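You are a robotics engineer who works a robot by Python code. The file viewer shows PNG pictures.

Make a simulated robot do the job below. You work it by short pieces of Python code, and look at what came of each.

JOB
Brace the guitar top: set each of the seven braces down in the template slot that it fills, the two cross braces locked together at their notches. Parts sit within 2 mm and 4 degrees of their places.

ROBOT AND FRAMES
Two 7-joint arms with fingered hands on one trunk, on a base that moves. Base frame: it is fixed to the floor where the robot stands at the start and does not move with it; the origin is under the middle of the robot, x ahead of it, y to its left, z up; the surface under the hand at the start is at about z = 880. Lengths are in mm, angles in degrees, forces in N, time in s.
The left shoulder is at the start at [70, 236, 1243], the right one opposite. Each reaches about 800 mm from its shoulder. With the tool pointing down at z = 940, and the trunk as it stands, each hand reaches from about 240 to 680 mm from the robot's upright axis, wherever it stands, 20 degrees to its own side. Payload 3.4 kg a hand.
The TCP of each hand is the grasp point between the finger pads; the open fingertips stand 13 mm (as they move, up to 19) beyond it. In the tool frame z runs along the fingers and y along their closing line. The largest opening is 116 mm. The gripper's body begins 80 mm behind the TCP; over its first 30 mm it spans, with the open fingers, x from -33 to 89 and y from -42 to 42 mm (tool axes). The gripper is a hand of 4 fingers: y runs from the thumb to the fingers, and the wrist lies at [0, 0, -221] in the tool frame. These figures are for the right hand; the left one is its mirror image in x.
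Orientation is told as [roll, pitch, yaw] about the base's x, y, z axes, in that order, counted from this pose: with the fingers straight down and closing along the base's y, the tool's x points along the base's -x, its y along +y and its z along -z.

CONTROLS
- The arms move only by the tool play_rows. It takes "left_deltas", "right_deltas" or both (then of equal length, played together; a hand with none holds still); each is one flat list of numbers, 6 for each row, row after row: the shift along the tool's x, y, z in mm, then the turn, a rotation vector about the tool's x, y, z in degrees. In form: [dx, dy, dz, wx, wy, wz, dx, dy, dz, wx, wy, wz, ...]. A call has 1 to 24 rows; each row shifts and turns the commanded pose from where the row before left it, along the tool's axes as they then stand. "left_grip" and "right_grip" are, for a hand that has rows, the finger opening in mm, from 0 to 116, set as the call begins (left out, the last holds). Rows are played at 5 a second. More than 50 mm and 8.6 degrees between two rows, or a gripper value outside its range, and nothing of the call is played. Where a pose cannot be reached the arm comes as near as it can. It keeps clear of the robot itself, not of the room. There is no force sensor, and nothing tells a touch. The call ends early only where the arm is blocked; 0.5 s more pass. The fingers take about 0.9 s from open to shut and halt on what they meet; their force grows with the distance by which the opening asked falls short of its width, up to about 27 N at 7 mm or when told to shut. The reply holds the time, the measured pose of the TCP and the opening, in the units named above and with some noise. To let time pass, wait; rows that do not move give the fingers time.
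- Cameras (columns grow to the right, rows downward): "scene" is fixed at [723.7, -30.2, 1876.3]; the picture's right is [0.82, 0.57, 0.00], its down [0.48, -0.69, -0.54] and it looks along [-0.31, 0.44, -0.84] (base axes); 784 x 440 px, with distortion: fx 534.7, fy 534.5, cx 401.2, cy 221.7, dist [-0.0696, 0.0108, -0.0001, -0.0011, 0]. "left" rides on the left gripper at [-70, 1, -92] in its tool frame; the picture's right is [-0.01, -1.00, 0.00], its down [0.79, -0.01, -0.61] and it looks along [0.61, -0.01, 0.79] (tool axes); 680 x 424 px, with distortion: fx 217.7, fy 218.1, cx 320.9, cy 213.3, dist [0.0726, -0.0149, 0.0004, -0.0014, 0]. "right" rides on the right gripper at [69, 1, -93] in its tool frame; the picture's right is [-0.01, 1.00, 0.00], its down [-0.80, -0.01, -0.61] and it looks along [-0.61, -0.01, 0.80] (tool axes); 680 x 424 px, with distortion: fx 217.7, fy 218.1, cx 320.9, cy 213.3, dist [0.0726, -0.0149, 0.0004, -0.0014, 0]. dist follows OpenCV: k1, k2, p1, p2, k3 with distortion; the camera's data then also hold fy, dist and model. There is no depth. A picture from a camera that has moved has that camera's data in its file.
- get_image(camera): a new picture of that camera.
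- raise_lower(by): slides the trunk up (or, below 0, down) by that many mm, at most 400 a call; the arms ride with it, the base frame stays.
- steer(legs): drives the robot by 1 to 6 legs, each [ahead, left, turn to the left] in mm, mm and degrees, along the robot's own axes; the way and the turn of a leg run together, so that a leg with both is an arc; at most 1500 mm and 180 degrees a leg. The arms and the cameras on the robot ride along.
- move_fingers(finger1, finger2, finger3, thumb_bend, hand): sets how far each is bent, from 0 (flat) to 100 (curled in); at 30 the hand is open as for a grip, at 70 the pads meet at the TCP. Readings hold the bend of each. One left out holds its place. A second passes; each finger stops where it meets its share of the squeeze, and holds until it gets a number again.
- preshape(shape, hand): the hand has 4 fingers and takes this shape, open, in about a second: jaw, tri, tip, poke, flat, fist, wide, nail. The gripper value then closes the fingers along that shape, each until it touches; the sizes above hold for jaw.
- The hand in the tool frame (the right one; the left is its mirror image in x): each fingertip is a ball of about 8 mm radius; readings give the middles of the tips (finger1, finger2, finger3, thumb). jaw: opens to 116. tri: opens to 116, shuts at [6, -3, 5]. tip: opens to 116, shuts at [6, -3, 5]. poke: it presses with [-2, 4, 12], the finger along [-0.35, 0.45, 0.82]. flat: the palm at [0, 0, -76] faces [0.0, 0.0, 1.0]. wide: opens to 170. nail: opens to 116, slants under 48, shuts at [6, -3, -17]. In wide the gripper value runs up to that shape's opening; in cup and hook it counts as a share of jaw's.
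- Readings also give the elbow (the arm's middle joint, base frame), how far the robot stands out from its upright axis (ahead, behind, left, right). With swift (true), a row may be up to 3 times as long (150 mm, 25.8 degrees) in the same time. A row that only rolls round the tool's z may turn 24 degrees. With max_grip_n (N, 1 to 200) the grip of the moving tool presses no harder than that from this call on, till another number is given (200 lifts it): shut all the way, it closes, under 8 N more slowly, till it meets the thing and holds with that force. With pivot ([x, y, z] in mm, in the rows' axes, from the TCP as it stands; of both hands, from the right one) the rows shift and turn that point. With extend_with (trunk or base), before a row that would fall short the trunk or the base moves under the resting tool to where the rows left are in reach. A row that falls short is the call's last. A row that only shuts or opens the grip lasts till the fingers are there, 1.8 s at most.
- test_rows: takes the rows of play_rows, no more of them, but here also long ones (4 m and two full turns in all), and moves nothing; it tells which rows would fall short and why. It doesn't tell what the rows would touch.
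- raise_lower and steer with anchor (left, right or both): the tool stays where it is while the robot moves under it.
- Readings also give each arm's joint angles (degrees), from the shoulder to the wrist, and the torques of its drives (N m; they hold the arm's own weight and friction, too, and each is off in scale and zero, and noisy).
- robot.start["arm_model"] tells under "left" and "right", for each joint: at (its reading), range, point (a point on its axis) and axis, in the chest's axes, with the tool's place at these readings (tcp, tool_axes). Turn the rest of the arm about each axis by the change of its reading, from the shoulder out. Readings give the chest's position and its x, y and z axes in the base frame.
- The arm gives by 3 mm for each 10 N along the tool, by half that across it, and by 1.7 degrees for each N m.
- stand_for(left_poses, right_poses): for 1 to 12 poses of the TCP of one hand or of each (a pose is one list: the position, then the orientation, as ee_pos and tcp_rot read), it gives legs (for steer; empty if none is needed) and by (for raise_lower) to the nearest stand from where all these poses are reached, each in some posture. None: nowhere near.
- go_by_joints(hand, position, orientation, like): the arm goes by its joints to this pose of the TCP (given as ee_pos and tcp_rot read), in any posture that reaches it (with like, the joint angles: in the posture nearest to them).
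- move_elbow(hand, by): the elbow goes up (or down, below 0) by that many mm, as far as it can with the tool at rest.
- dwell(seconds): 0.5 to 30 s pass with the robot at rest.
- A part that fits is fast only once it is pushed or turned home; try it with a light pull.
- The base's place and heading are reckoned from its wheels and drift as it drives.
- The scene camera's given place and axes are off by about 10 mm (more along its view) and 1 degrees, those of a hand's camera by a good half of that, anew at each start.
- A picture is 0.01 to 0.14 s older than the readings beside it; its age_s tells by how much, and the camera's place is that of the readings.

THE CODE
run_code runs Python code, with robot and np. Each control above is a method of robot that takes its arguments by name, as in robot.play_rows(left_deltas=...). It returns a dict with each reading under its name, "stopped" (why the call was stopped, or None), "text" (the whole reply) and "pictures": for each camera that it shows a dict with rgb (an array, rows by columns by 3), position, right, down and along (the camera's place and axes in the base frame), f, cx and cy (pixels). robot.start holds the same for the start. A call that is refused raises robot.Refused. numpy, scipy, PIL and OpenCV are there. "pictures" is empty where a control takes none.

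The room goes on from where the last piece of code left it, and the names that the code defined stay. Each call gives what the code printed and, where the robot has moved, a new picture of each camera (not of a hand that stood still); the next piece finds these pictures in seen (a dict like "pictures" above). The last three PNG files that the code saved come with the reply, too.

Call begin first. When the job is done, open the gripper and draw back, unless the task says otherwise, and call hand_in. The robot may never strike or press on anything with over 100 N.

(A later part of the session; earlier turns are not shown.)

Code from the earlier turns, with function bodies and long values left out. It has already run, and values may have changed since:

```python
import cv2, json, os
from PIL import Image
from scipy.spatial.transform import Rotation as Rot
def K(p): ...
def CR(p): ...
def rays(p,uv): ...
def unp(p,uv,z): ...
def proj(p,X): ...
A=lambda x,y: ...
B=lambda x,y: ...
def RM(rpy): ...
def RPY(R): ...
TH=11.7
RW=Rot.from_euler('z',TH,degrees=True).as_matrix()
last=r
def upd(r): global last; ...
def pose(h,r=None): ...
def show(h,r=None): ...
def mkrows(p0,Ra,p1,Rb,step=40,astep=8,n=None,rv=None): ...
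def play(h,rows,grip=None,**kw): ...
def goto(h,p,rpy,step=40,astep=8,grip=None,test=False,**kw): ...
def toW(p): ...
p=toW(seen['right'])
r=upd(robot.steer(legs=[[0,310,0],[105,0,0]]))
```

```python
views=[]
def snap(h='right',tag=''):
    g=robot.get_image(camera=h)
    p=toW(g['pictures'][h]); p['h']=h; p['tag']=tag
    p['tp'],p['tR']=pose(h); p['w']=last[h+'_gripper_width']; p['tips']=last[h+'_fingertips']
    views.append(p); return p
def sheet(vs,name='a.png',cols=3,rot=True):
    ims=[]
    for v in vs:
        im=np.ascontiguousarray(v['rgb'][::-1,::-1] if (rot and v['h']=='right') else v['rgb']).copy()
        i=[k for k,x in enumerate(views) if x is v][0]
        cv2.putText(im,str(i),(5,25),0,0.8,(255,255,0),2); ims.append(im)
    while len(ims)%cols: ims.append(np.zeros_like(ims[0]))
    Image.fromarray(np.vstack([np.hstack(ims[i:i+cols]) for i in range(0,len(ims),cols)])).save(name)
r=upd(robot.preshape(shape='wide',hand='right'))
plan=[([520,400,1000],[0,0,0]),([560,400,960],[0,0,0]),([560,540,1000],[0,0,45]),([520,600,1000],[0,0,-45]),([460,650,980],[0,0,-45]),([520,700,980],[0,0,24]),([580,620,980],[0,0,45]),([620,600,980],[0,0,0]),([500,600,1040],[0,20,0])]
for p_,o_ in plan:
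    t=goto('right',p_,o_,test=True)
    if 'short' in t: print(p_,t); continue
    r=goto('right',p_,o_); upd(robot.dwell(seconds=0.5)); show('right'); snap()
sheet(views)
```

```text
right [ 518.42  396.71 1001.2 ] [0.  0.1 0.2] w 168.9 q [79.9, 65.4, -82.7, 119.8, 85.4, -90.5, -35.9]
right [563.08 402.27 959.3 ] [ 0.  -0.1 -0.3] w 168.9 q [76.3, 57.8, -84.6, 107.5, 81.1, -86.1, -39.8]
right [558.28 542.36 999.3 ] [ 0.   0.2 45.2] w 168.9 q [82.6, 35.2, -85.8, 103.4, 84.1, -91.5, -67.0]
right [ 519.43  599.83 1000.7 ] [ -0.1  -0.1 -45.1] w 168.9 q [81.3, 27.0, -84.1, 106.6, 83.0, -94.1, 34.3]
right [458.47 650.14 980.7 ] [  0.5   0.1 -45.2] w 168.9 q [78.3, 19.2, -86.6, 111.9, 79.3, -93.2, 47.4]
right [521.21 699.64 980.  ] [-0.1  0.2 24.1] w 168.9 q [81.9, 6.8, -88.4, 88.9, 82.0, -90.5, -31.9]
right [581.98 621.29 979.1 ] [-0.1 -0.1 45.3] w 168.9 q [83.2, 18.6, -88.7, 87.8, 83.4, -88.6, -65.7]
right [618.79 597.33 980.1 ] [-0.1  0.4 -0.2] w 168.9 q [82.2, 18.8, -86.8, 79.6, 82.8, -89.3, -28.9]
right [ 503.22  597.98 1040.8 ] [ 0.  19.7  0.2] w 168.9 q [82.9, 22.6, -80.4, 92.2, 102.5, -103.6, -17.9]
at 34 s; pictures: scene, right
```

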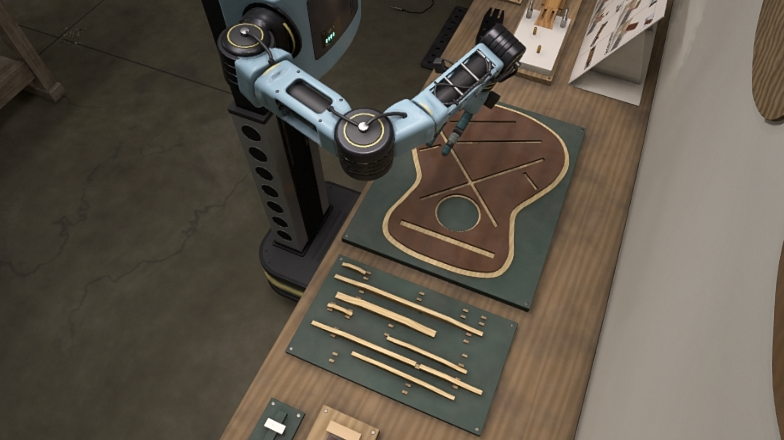

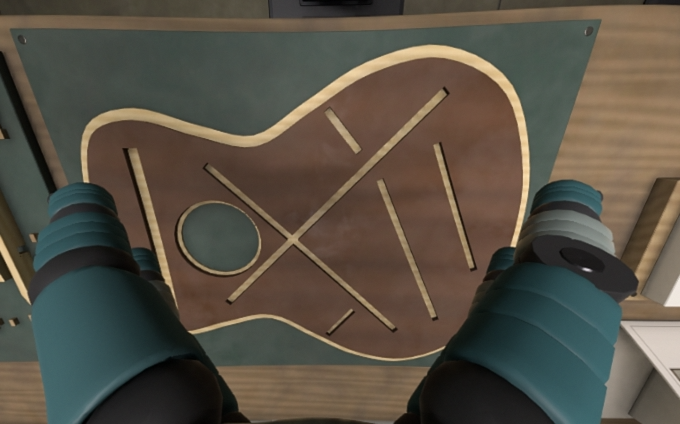

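View /workdir/runs/start0/a.png

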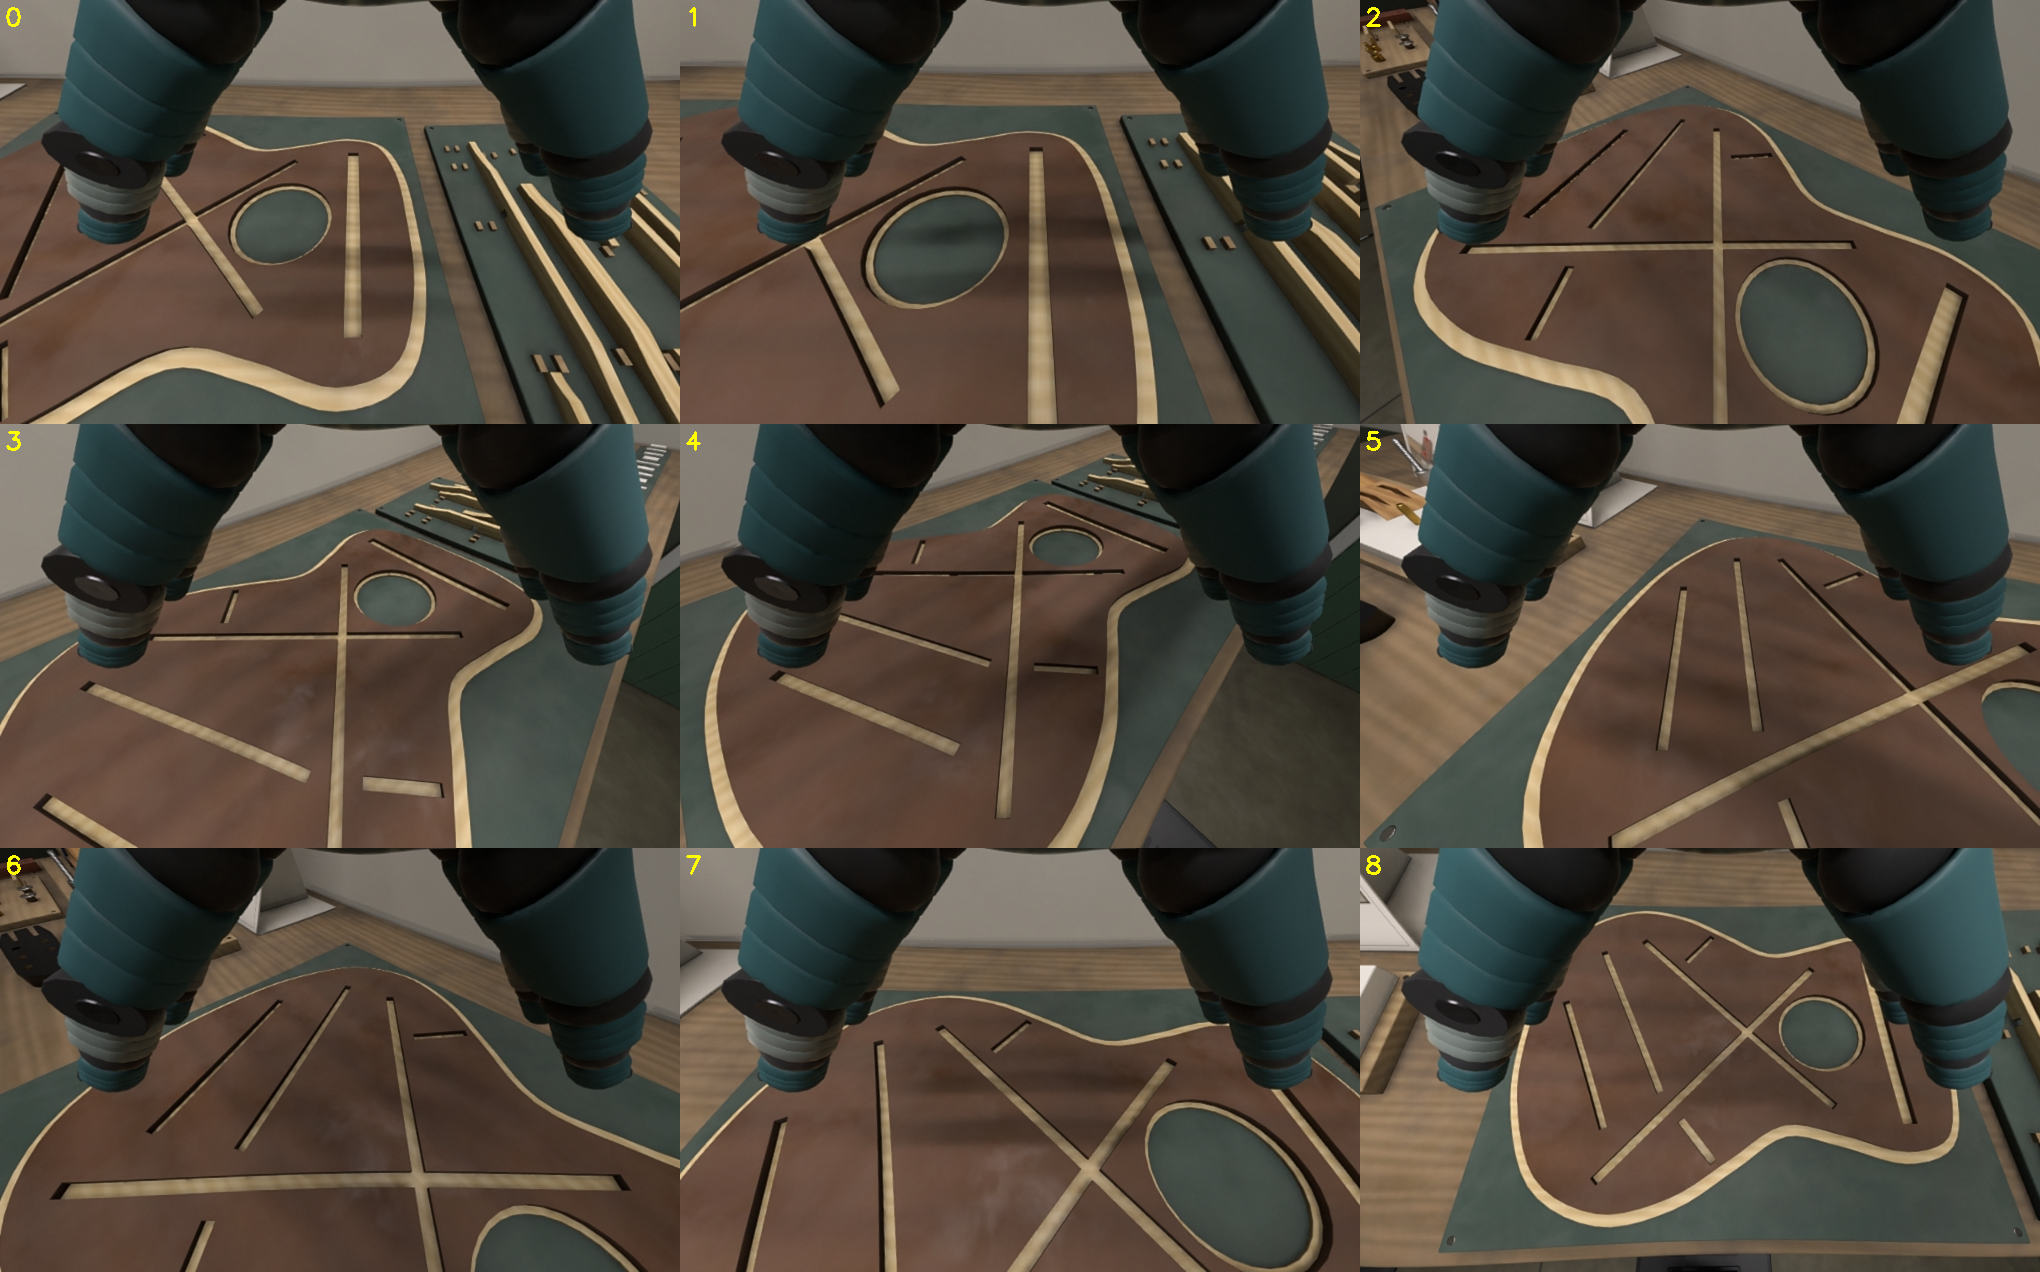

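```python
n0=len(views)
plan=[([520,400,1020],[0,0,-60]),([540,300,990],[0,0,-90]),([460,260,990],[0,0,-45]),([440,220,980],[0,0,0]),([560,220,980],[0,0,0]),([560,120,980],[0,0,0]),([440,130,980],[0,0,0]),([520,160,1040],[0,25,0]),([540,120,1000],[0,0,45]),([560,110,980],[0,0,90]),([450,130,980],[0,0,90]),([600,200,1000],[0,0,135])]
for p_,o_ in plan:
    t=goto('right',p_,o_,test=True)
    if 'short' in t: print(p_,t); continue
    r=goto('right',p_,o_); show('right'); upd(robot.dwell(seconds=0.5)); show('right'); snap()
sheet(views[n0:],'tray.png')
```

```text
right [ 516.37  401.63 1020.1 ] [  0.    0.  -60.5] w 168.9 q [80.0, 65.1, -79.7, 120.5, 86.9, -93.1, 25.6]
right [ 516.06  401.59 1020.1 ] [ -0.1  -0.1 -60.4] w 168.9 q [80.0, 65.1, -79.7, 120.5, 86.9, -93.2, 25.7]
right [540.38 298.62 985.4 ] [  0.   0. -90.] w 168.9 q [74.7, 75.2, -79.4, 110.4, 85.0, -87.2, 35.1]
right [540.5  298.19 985.8 ] [  0.    0.  -89.9] w 168.9 q [74.7, 75.2, -79.4, 110.4, 84.9, -87.3, 35.1]
right [460.16 262.34 991.8 ] [  0.3   0.  -45.1] w 168.9 q [71.9, 95.1, -78.0, 125.8, 87.9, -83.8, -13.6]
right [459.65 262.34 991.5 ] [  0.2   0.2 -45.1] w 168.9 q [71.8, 95.1, -78.0, 125.8, 87.9, -83.9, -13.5]
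right [441.03 220.24 980.7 ] [0.2 0.2 0.1] w 168.9 q [70.9, 101.9, -80.1, 124.0, 88.4, -80.6, -67.2]
right [441.32 220.18 981.2 ] [0.2 0.2 0.1] w 168.9 q [70.9, 102.0, -80.0, 124.1, 88.5, -80.7, -67.2]
right [560.44 219.41 981.6 ] [0.1 0.1 0.1] w 168.9 q [71.6, 77.4, -75.2, 97.3, 85.7, -87.3, -70.2]
right [559.42 219.42 980.2 ] [-0.1 -0.2 -0. ] w 168.9 q [71.6, 77.4, -75.2, 97.5, 85.5, -87.1, -70.1]
right [559.1  117.77 978.  ] [ 0.1 -0.2 -0. ] w 168.9 q [70.0, 79.8, -73.3, 81.2, 87.1, -86.2, -88.8]
right [558.9  117.81 978.1 ] [-0.1 -0.3 -0. ] w 168.9 q [70.0, 79.8, -73.3, 81.4, 86.9, -86.2, -88.6]
right [440.34 131.64 980.7 ] [-0.4  0.2  0.1] w 168.9 q [67.5, 105.3, -77.9, 110.3, 91.7, -79.0, -84.3]
right [439.91 131.52 980.6 ] [-0.4  0.4 -0. ] w 168.9 q [67.5, 105.2, -77.9, 110.1, 91.9, -79.2, -84.4]
right [ 520.88  162.04 1042.3 ] [ 0.3 25.  -0.1] w 168.9 q [88.7, 68.6, -88.3, 73.4, 92.1, -115.1, -84.2]
right [ 521.35  161.84 1041.8 ] [ 0.2 25.  -0. ] w 168.9 q [88.7, 68.5, -88.4, 73.4, 92.1, -115.0, -84.2]
right [539.07 120.69 998.9 ] [ 0.1 -0.2 45. ] w 168.9 q [82.4, 84.7, -85.5, 87.0, 89.6, -86.7, -132.5]
right [539.21 120.87 999.  ] [-0.  -0.2 45. ] w 168.9 q [82.4, 84.7, -85.5, 87.0, 89.6, -86.6, -132.4]
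[560, 110, 980] right hand would fall short: row 6 (row 6: joint 7 at its end (1 is at the shoulder); short by 5.0 mm and 8.0 degrees; another posture of the arm reaches the last pose; with extend_with the robot looks for a place from which the rows are in reach)
right fingertips at the last pose, as now bent (base frame): [[438.0, 182.0, 994.0], [431.0, 220.0, 994.0], [615.0, 258.0, 994.0], [622.0, 221.0, 994.0]]
[450, 130, 980] right hand would fall short: row 6 (row 6: joint 7 at its end (1 is at the shoulder); short by 5.0 mm and 2.0 degrees; another posture of the arm reaches the last pose; with extend_with the robot looks for a place from which the rows are in reach)
right fingertips at the last pose, as now bent (base frame): [[327.0, 179.0, 994.0], [319.0, 217.0, 994.0], [503.0, 255.0, 994.0], [511.0, 218.0, 994.0]]
[600, 200, 1000] right hand would fall short: row 7, 8, 9, 10, 11, 12 (row 7: joint 7 at its end (1 is at the shoulder); short by 7.0 mm and 6.0 degrees; another posture of the arm reaches the last pose; with extend_with the robot looks for a place from which the rows are in reach)
right fingertips at the last pose, as now bent (base frame): [[512.0, 227.0, 1014.0], [480.0, 248.0, 1014.0], [583.0, 406.0, 1014.0], [614.0, 385.0, 1014.0]]
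at 53 s; pictures: scene, right
```

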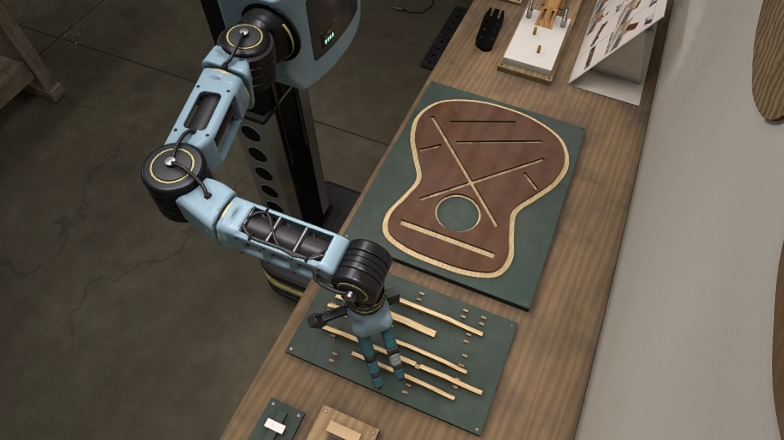

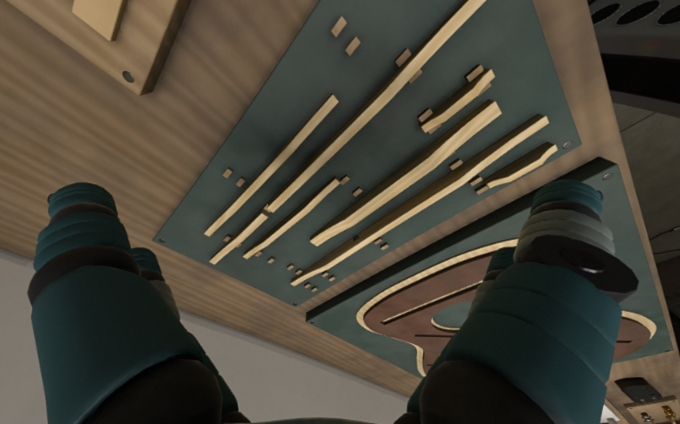

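View /workdir/runs/start0/tray.png

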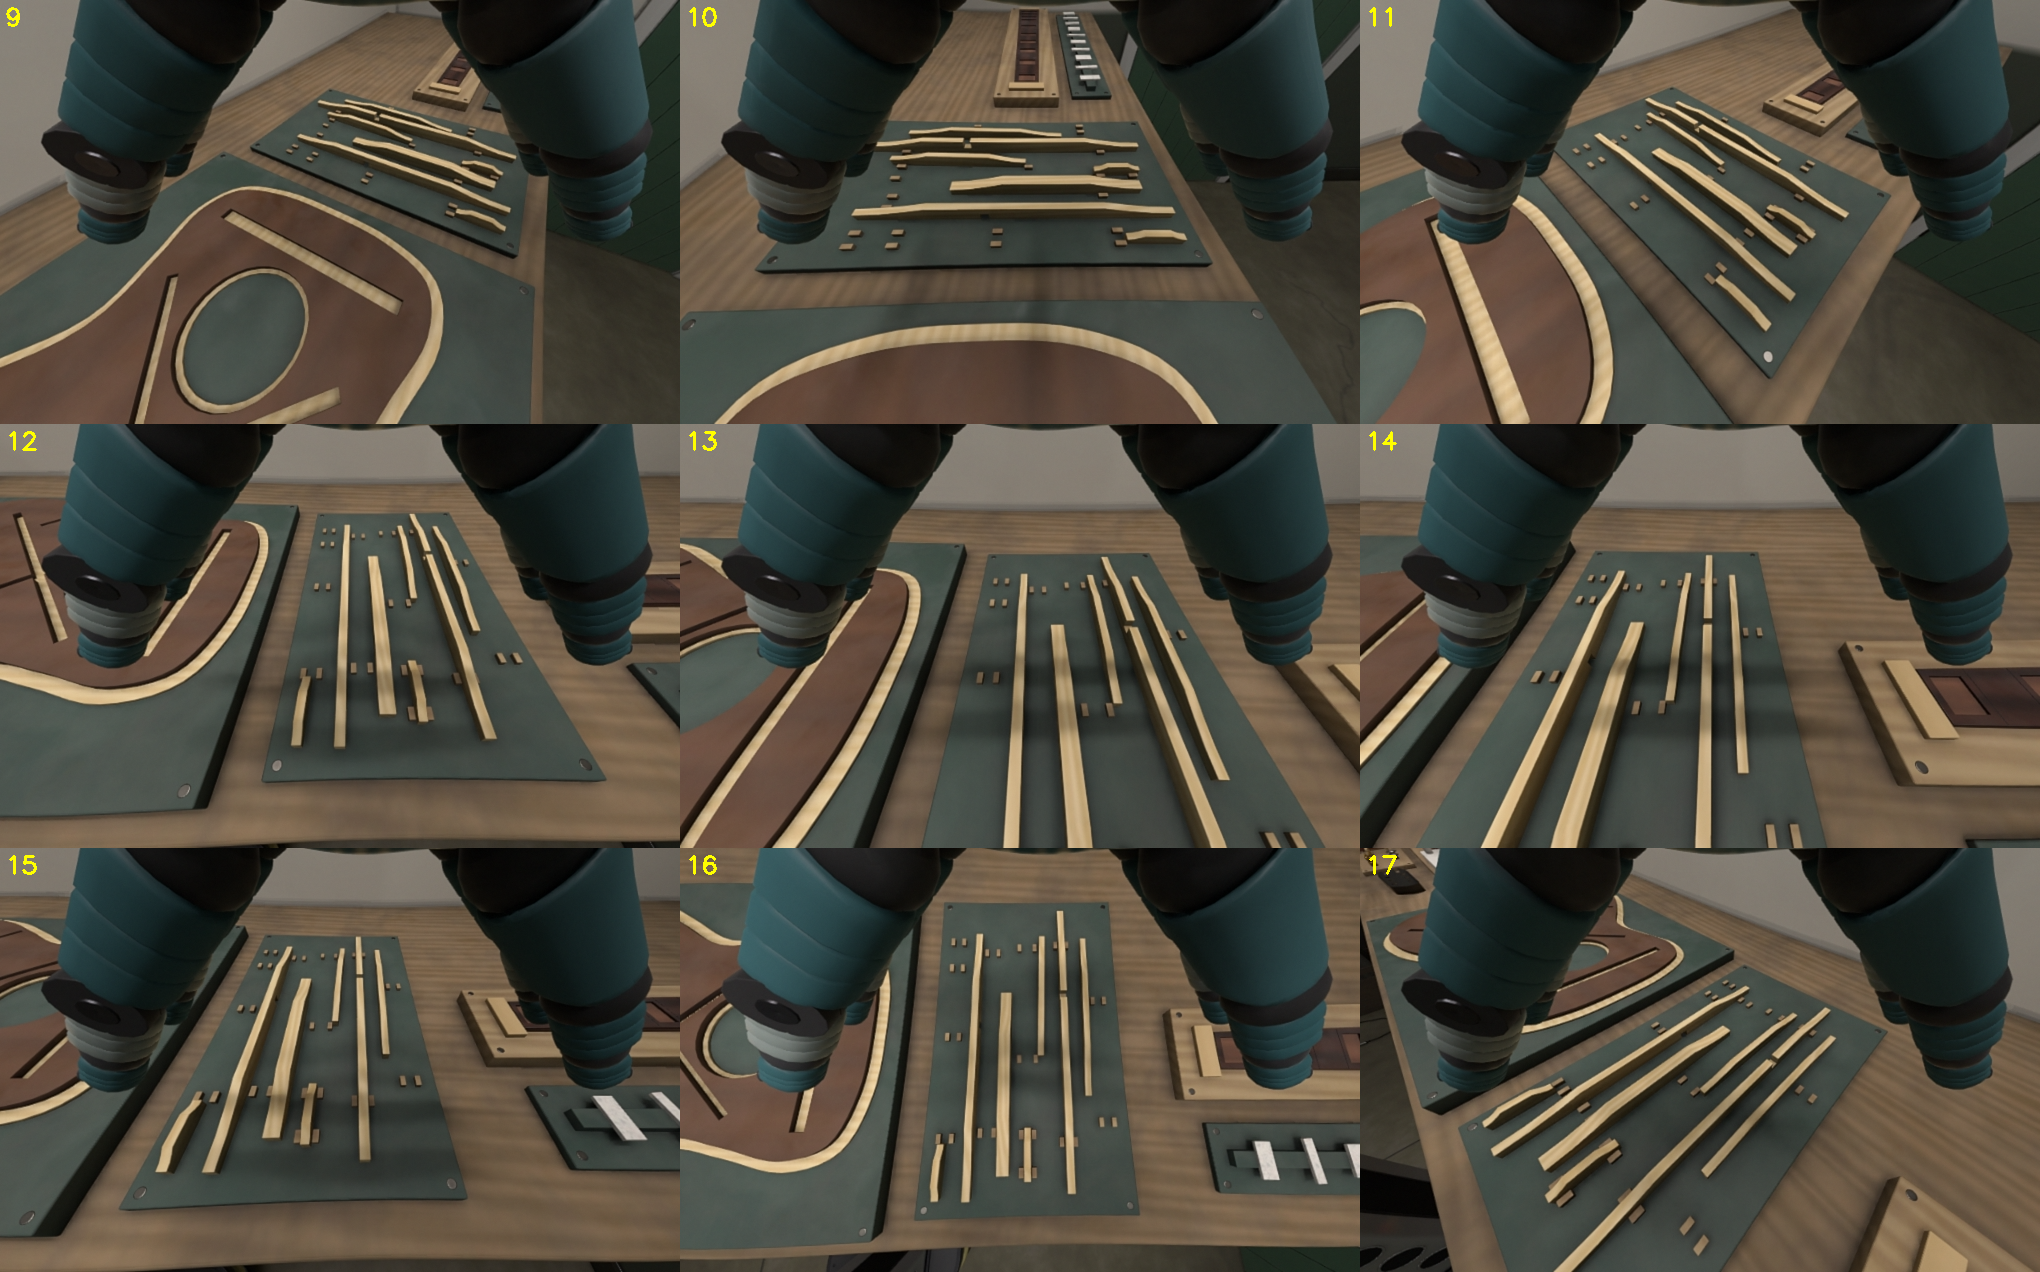

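```python
from scipy.optimize import least_squares
OBS={
'T_n':{0:(353,337),3:(507,604),4:(1165,549),8:(1911,1122),9:(400,307)},
'T_f':{0:(353,153),1:(1036,148),2:(1957,290),3:(372,541),4:(1049,504),9:(227,215)},
'x1_f':{0:(296,162),1:(963,158),3:(344,566),4:(1021,521),5:(2031,645),6:(626,1182),7:(1172,1062),8:(1810,970),2:(1854,244)},
'x1_n':{2:(1465,249),4:(1003,817),6:(58,1191),8:(1595,1182)},
'x2_n':{0:(256,314),1:(890,399),3:(461,635),4:(1123,571),8:(1834,1105)},
'x2_f':{2:(1717,129),5:(1781,561),6:(390,998),7:(941,1028),8:(1646,942)},
'tl_n':{2:(1592,226),3:(308,776),4:(990,663),5:(1757,730),6:(239,1147),8:(1659,1090)},
'tl_f':{2:(1682,121),5:(1737,559),6:(347,988),7:(879,1042),8:(1606,953),3:(85,685)},
'ts_n':{2:(1527,216),4:(957,750),5:(1662,750),6:(150,1131),8:(1603,1128)},
'ts_f':{2:(1624,131),3:(41,800),4:(775,677),5:(1684,588),6:(279,1002),7:(781,1119),8:(1567,1002)},
'fa_f':{2:(1570,267),3:(363,783),4:(1034,667),5:(1784,801),6:(209,1221),8:(1683,1121)},
'fa_n':{2:(1531,338),3:(442,790),4:(1097,670),8:(1711,1161)},
'fb_n':{2:(1732,157),3:(225,622),4:(915,562),5:(1826,586),6:(414,1035),7:(994,1050),8:(1688,961)},
'fb_f':{2:(1771,155),3:(236,591),4:(923,541),5:(1860,575),6:(466,1033),7:(1028,1022),8:(1711,938)},
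'Snl':{9:(511,245),10:(1199,255),11:(1768,356),12:(277,765),15:(139,1193),16:(923,1210),17:(1473,1128)},
'Snr':{11:(1879,195),12:(585,765),15:(452,1191),16:(1129,1206)},
'Sfl':{10:(771,260),12:(322,517),13:(995,558),14:(1599,554),16:(950,907),17:(1745,969)},
'Sfr':{13:(1142,556),14:(1751,555),16:(1103,907),17:(1878,1031),11:(1671,91)},
'Gnr':{9:(524,290),10:(1257,313),12:(184,790),15:(27,1218),16:(862,1232),8:(2018,1232),17:(1434,1096)},
'Bf1_n':{10:(1186,236),11:(1767,326),12:(296,745),15:(162,1171),16:(935,1201),17:(1485,1122)},
'Bf1_f':{10:(1128,236),11:(1720,280),12:(305,677),15:(197,1101),16:(940,1145),17:(1557,1088)},
'BxA_n':{10:(1174,210),11:(1792,295),12:(340,746),15:(210,1172),16:(965,1201),17:(1493,1151)},
'BxA_f':{10:(854,213),11:(1599,135),12:(347,525),13:(1024,574),14:(1621,571),15:(289,947),16:(979,934),17:(1747,989)},
'BT_n':{10:(1141,184),11:(1820,244),12:(387,713),15:(272,1137),16:(1002,1176),17:(1543,1164)},
'BT_f':{10:(951,186),11:(1657,151),12:(373,557),13:(1057,625),14:(1637,623),15:(306,979),16:(1006,993),17:(1726,1029)},
'Bf2_n':{12:(423,721),15:(306,1143),16:(1027,1181),17:(1547,1197),10:(1139,168)},
'Bf2_f':{12:(412,661),15:(312,1084),16:(1027,1128),17:(1615,1142),10:(1094,170)},
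'Bt1_n':{10:(1025,160),12:(413,597),13:(1117,702),14:(1670,700),15:(336,1021),16:(1041,1054),17:(1703,1089)},
'Bt1_f':{10:(891,158),12:(400,526),13:(1090,575),14:(1688,573),15:(342,948),16:(1042,936),17:(1794,1015)},
'BxB_n':{10:(1137,145),11:(1846,213),12:(490,738),15:(365,1159),16:(1072,1193)},
'BxB_f':{11:(1648,100),12:(412,514),13:(1104,557),14:(1709,555),15:(358,937),16:(1060,911),17:(1828,1010)},
'Bt2_n':{10:(1061,134),11:(1779,158),12:(476,630),13:(1222,779),14:(1743,772),15:(386,1053),16:(1088,1095),17:(1705,1173)},
'Bt2_f':{10:(910,132),11:(1677,103),12:(435,527),13:(1136,577),14:(1732,575),15:(377,950),16:(1083,939),17:(1833,1038)}}
def raw(xy): return (679-(xy[0]%680)+.5,423-(xy[1]%424)+.5)
MOUNT={}
def nominal(vs):
    t=np.mean([v['tR'].T@(v['position']-v['tp']) for v in vs],0)
    Rm=Rot.from_matrix([v['tR'].T@CR(v) for v in vs]).mean().as_matrix()
    return t,Rm
MOUNT['right']=nominal(views); print(MOUNT, np.std([v['tR'].T@(v['position']-v['tp']) for v in views],0))
def rv(x): return Rot.from_rotvec(x,degrees=True).as_matrix()
def cam(v,dm=None,dp=None):
    t,Rm=MOUNT[v['h']]
    if dm is not None: t=t+dm[:3]; Rm=rv(dm[3:6])@Rm
    if dp is None: dp=v.get('dp',np.zeros(6))
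    tp=v['tp']+dp[:3]; tR=rv(dp[3:])@v['tR']
    Rc=tR@Rm
    return dict(position=tp+tR@t,right=Rc[:,0],down=Rc[:,1],along=Rc[:,2],f=v['f'],fy=v['fy'],cx=v['cx'],cy=v['cy'],dist=v['dist'])
def tri(cs,uvs):
    Am=np.zeros((3,3));b=np.zeros(3)
    for c,uv in zip(cs,uvs):
        d=rays(c,[uv])[0];M=np.eye(3)-np.outer(d,d);Am+=M;b+=M@c['position']
    return np.linalg.solve(Am,b)
names=list(OBS); nv=len(views)
P0=np.array([tri([cam(views[i]) for i in OBS[k]],[raw(q) for q in OBS[k].values()]) for k in names])
byv={i:[(j,raw(OBS[k][i])) for j,k in enumerate(names) if i in OBS[k]] for i in range(nv)}
def res(x):
    dm=x[:6];dp=x[6:6+6*nv].reshape(nv,6);P=x[6+6*nv:].reshape(-1,3);out=[]
    for i in range(nv):
        c=cam(views[i],dm,dp[i]); idx=[j for j,_ in byv[i]]
        out.append((proj(c,P[idx])-np.array([u for _,u in byv[i]])).ravel()/0.6)
    out.append((dp/np.array([.5,.5,.5,.12,.12,.12])).ravel()); out.append(dm/np.array([6,6,6,1,1,1]))
    return np.concatenate(out)
sol=least_squares(res,np.r_[np.zeros(6+6*nv),P0.ravel()],loss='soft_l1')
print(sol.x[:6],np.sqrt(np.mean(sol.fun**2))); print(sol.x[6:6+6*nv].reshape(nv,6))
PT=dict(zip(names,sol.x[6+6*nv:].reshape(-1,3)))
for k in names:
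    if k.endswith('_n'):
        a,b=PT[k],PT[k[:-1]+'f'];d=b-a
        print(k[:-2],a,b,np.linalg.norm(d[:2]).round(1),np.degrees(np.arctan2(d[1],d[0])).round(2))
    elif not k.endswith('_f'): print(k,PT[k])
```

```text
{'right': (array([ 68.25,   0.59, -93.05]), array([[-0.01, -0.79, -0.61],
       [ 1.  , -0.01, -0.01],
       [-0.  , -0.61,  0.79]]))} [0.94 1.24 0.91]
[ 2.81  1.09  8.89  0.55 -0.6   0.09] 2.2954797654962285
[[ 1.09  0.22 -0.14  0.02 -0.03  0.05]
 [ 0.55  0.39 -0.08  0.02  0.02 -0.09]
 [-0.18 -0.4  -0.35 -0.04 -0.03  0.03]
 [-0.73  0.39  0.08 -0.07  0.    0.03]
 [ 0.27 -0.01 -0.06  0.01  0.    0.  ]
 [ 0.51  0.1   0.25  0.03 -0.04 -0.03]
 [-0.32 -0.25 -0.23  0.12  0.04 -0.05]
 [-0.77 -0.19 -0.06 -0.1   0.02  0.16]
 [ 0.1   0.46  0.49  0.03 -0.02  0.  ]
 [ 0.34 -0.38 -0.22  0.02 -0.16 -0.07]
 [-0.52  0.05  0.12  0.03  0.03 -0.08]
 [-1.92  0.22  0.29  0.03 -0.13 -0.04]
 [-0.08 -0.32 -0.03 -0.05  0.03  0.02]
 [ 0.66 -0.41  0.33 -0.03  0.02  0.25]
 [ 0.15  0.73 -0.1   0.02  0.06 -0.04]
 [ 0.62  1.03 -0.1  -0.01  0.03 -0.02]
 [-0.24 -0.81 -1.77 -0.26  0.15  0.05]
 [-0.41 -0.46  0.92  0.07 -0.03  0.04]]
T [475.24 400.75 904.9 ] [681.92 403.03 904.5 ] 206.7 0.63
x1 [421.57 716.92 900.57] [667.26 474.51 903.66] 345.1 -44.62
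x2 [490.78 473.49 903.36] [711.6  695.76 902.57] 313.3 45.19
tl [506.58 662.43 902.2 ] [691.12 747.42 903.15] 203.2 24.73
ts [469.38 717.12 901.69] [616.87 783.03 901.96] 161.5 24.08
fa [436.4  603.59 902.23] [476.04 637.54 900.4 ] 52.2 40.58
fb [680.23 637.91 904.51] [721.26 605.62 901.99] 52.2 -38.2
Snl [394.3  276.91 886.96]
Snr [395.48  66.16 886.9 ]
Sfl [765.41 279.43 886.76]
Sfr [771.4   68.15 884.42]
Gnr [382.22 327.   894.9 ]
Bf1 [405.13 263.69 895.21] [456.03 263.88 894.81] 50.9 0.22
BxA [403.78 233.02 895.59] [716.52 235.38 895.31] 312.7 0.43
BT [425.55 196.98 896.  ] [633.68 198.94 894.98] 208.1 0.54
Bf2 [420.33 171.62 896.34] [471.26 172.31 895.66] 50.9 0.77
Bt1 [554.3 156.1 895.2] [713.89 153.66 896.02] 159.6 -0.88
BxB [409.43 126.82 895.6 ] [753.26 128.57 895.21] 343.8 0.29
Bt2 [506.54 103.   895.91] [710.16  99.61 895.65] 203.7 -0.96
at 53 s; pictures: none, as the robot has not moved
```

```python
for i,v in enumerate(views):
    t=v['tR'].T@(v['position']-v['tp']); Rm=v['tR'].T@CR(v)
    print(i,t, Rot.from_matrix(Rm@MOUNT['right'][1].T).as_rotvec(degrees=True), v['age_s'], v['tR']@(t-MOUNT['right'][0]))
x=sol.x
for i in range(nv):
    c=cam(views[i],x[:6],x[6:6+6*nv].reshape(nv,6)[i]); 
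    print(i,[(names[j],tuple((proj(c,PT[names[j]])[0]-u).round(1).tolist())) for j,u in byv[i] if np.linalg.norm(proj(c,PT[names[j]])[0]-u)>2])
```

```text
0 [ 66.61   1.84 -93.68] [ 0.09 -0.05 -0.06] 0.024 [1.64 1.25 0.63]
1 [ 67.18   1.44 -92.92] [-0.07  0.05 -0.05] 0.034 [ 1.08  0.84 -0.13]
2 [ 69.09  -0.9  -91.66] [ 0.03 -0.01  0.04] 0.013 [ 0.47 -1.65 -1.39]
3 [ 68.42   0.49 -94.52] [-0.03  0.04 -0.15] 0.023 [-0.19  0.05  1.47]
4 [ 67.06   1.87 -93.77] [ 0.05  0.05 -0.06] 0.036 [1.75 0.05 0.73]
5 [ 67.55  -0.38 -92.26] [ 0.04 -0.01  0.  ] 0.014 [ 1.04 -0.6  -0.79]
6 [ 68.72   0.89 -92.62] [-0.13 -0.08  0.07] 0.028 [-0.54 -0.13 -0.43]
7 [ 70.17  -0.3  -92.81] [-0.12 -0.02  0.05] 0.04 [-1.93 -0.89 -0.22]
8 [ 68.     2.33 -93.76] [-0.03  0.04  0.07] 0.02 [0.47 1.74 0.59]
9 [ 67.6    0.13 -92.32] [ 0.01 -0.01 -0.02] 0.031 [-0.08 -0.8  -0.73]
10 [ 68.93   3.06 -93.6 ] [-0.02  0.07  0.07] 0.027 [2.47 0.68 0.55]
11 [ 69.     0.92 -93.36] [-0.   -0.01  0.16] 0.023 [-0.29  0.76  0.31]
12 [ 68.45   1.38 -92.66] [ 0.21 -0.12  0.05] 0.017 [-0.2   0.79 -0.39]
13 [ 67.18  -0.68 -93.63] [ 0.03  0.07 -0.07] 0.013 [ 1.07 -1.28  0.59]
14 [ 67.96   1.14 -94.56] [ 0.02  0.02 -0.03] 0.027 [0.28 0.55 1.51]
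15 [ 68.13  -0.56 -92.62] [-0.08 -0.07  0.  ] 0.04 [ 0.12 -1.16 -0.42]
16 [ 69.81  -1.79 -90.92] [-0.01 -0.04 -0.1 ] 0.023 [-2.31 -2.37 -1.28]
17 [ 68.68  -0.22 -93.24] [0.   0.07 0.03] 0.028 [ 0.27 -0.88  0.19]
0 []
1 []
2 [('ts_f', (-2.2, 0.4))]
3 []
4 [('T_f', (3.0, 1.3))]
5 []
6 []
7 []
8 [('fa_f', (2.3, 1.3))]
9 []
10 []
11 [('Bf1_f', (1.3, 2.5)), ('BT_n', (26.3, -4.8)), ('Bt2_n', (-0.0, -2.5))]
12 []
13 []
14 []
15 [('Snr', (0.3, 6.8))]
16 []
17 [('Bf1_n', (-0.1, -2.5)), ('Bf1_f', (5.4, 1.3))]
at 53 s; pictures: none, as the robot has not moved
```

```python
for k,i in [('BT_n',11),('Snr',15),('Bf1_f',17),('T_f',4)]: OBS[k].pop(i,None)
byv={i:[(j,raw(OBS[k][i])) for j,k in enumerate(names) if i in OBS[k]] for i in range(nv)}
NOM={'right':(np.array([69.,1,-93]),MOUNT['right'][1])}
NOM['right']=(MOUNT['right'][0].copy(),MOUNT['right'][1].copy())
def campose2tool(v):
    t,Rm=NOM[v['h']]; U,_,Vt=np.linalg.svd(CR(v)); tR=U@Vt@Rm.T
    return v['position']-tR@t,tR
for v in views:
    v['rp'],v['rR']=v['tp'].copy(),v['tR'].copy()
    v['cp'],v['cR']=campose2tool(v)
for mode in ('r','c','m'):
    for v in views:
        if mode=='m': v['tp']=(v['rp']+v['cp'])/2; v['tR']=Rot.from_matrix([v['rR'],v['cR']]).mean().as_matrix()
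        else: v['tp'],v['tR']=v[mode+'p'],v[mode+'R']
    sol=least_squares(res,np.r_[np.zeros(6+6*nv),P0.ravel()],loss='soft_l1')
    print(mode,sol.x[:6],sol.cost,sol.x[6:6+6*nv].reshape(nv,6).std(0))
```

```text
r [ 2.71  1.    8.88  0.54 -0.56  0.09] 157.73464428636976 [0.64 0.46 0.53 0.08 0.06 0.08]
c [ 1.81  1.    5.19  0.57 -0.56  0.14] 154.7486104960551 [0.47 0.54 0.48 0.06 0.08 0.08]
m [ 2.28  0.97  7.    0.56 -0.56  0.13] 148.1776532724649 [0.44 0.41 0.39 0.06 0.07 0.08]
at 53 s; pictures: none, as the robot has not moved
```

```python
def zoom(v,box,k=4,name='a.png',rot=True,gamma=1.0):
    im=v['rgb'][::-1,::-1] if (rot and v['h']=='right') else v['rgb']
    x0,y0,x1,y1=box
    im=im[y0:y1,x0:x1]
    if gamma!=1: im=(255*(im/255.)**gamma).astype(np.uint8)
    Image.fromarray(np.ascontiguousarray(im)).resize(((x1-x0)*k,(y1-y0)*k),Image.BICUBIC).save(name)
zoom(views[10],(160,110,520,260),5,'a.png',gamma=0.7)
zoom(views[4],(260,200,440,410),5,'b.png',gamma=0.7)
zoom(views[17],(100,120,490,420),4,'c.png',gamma=0.7)
```

```text
at 53 s; pictures: a.png, b.png, c.png
```

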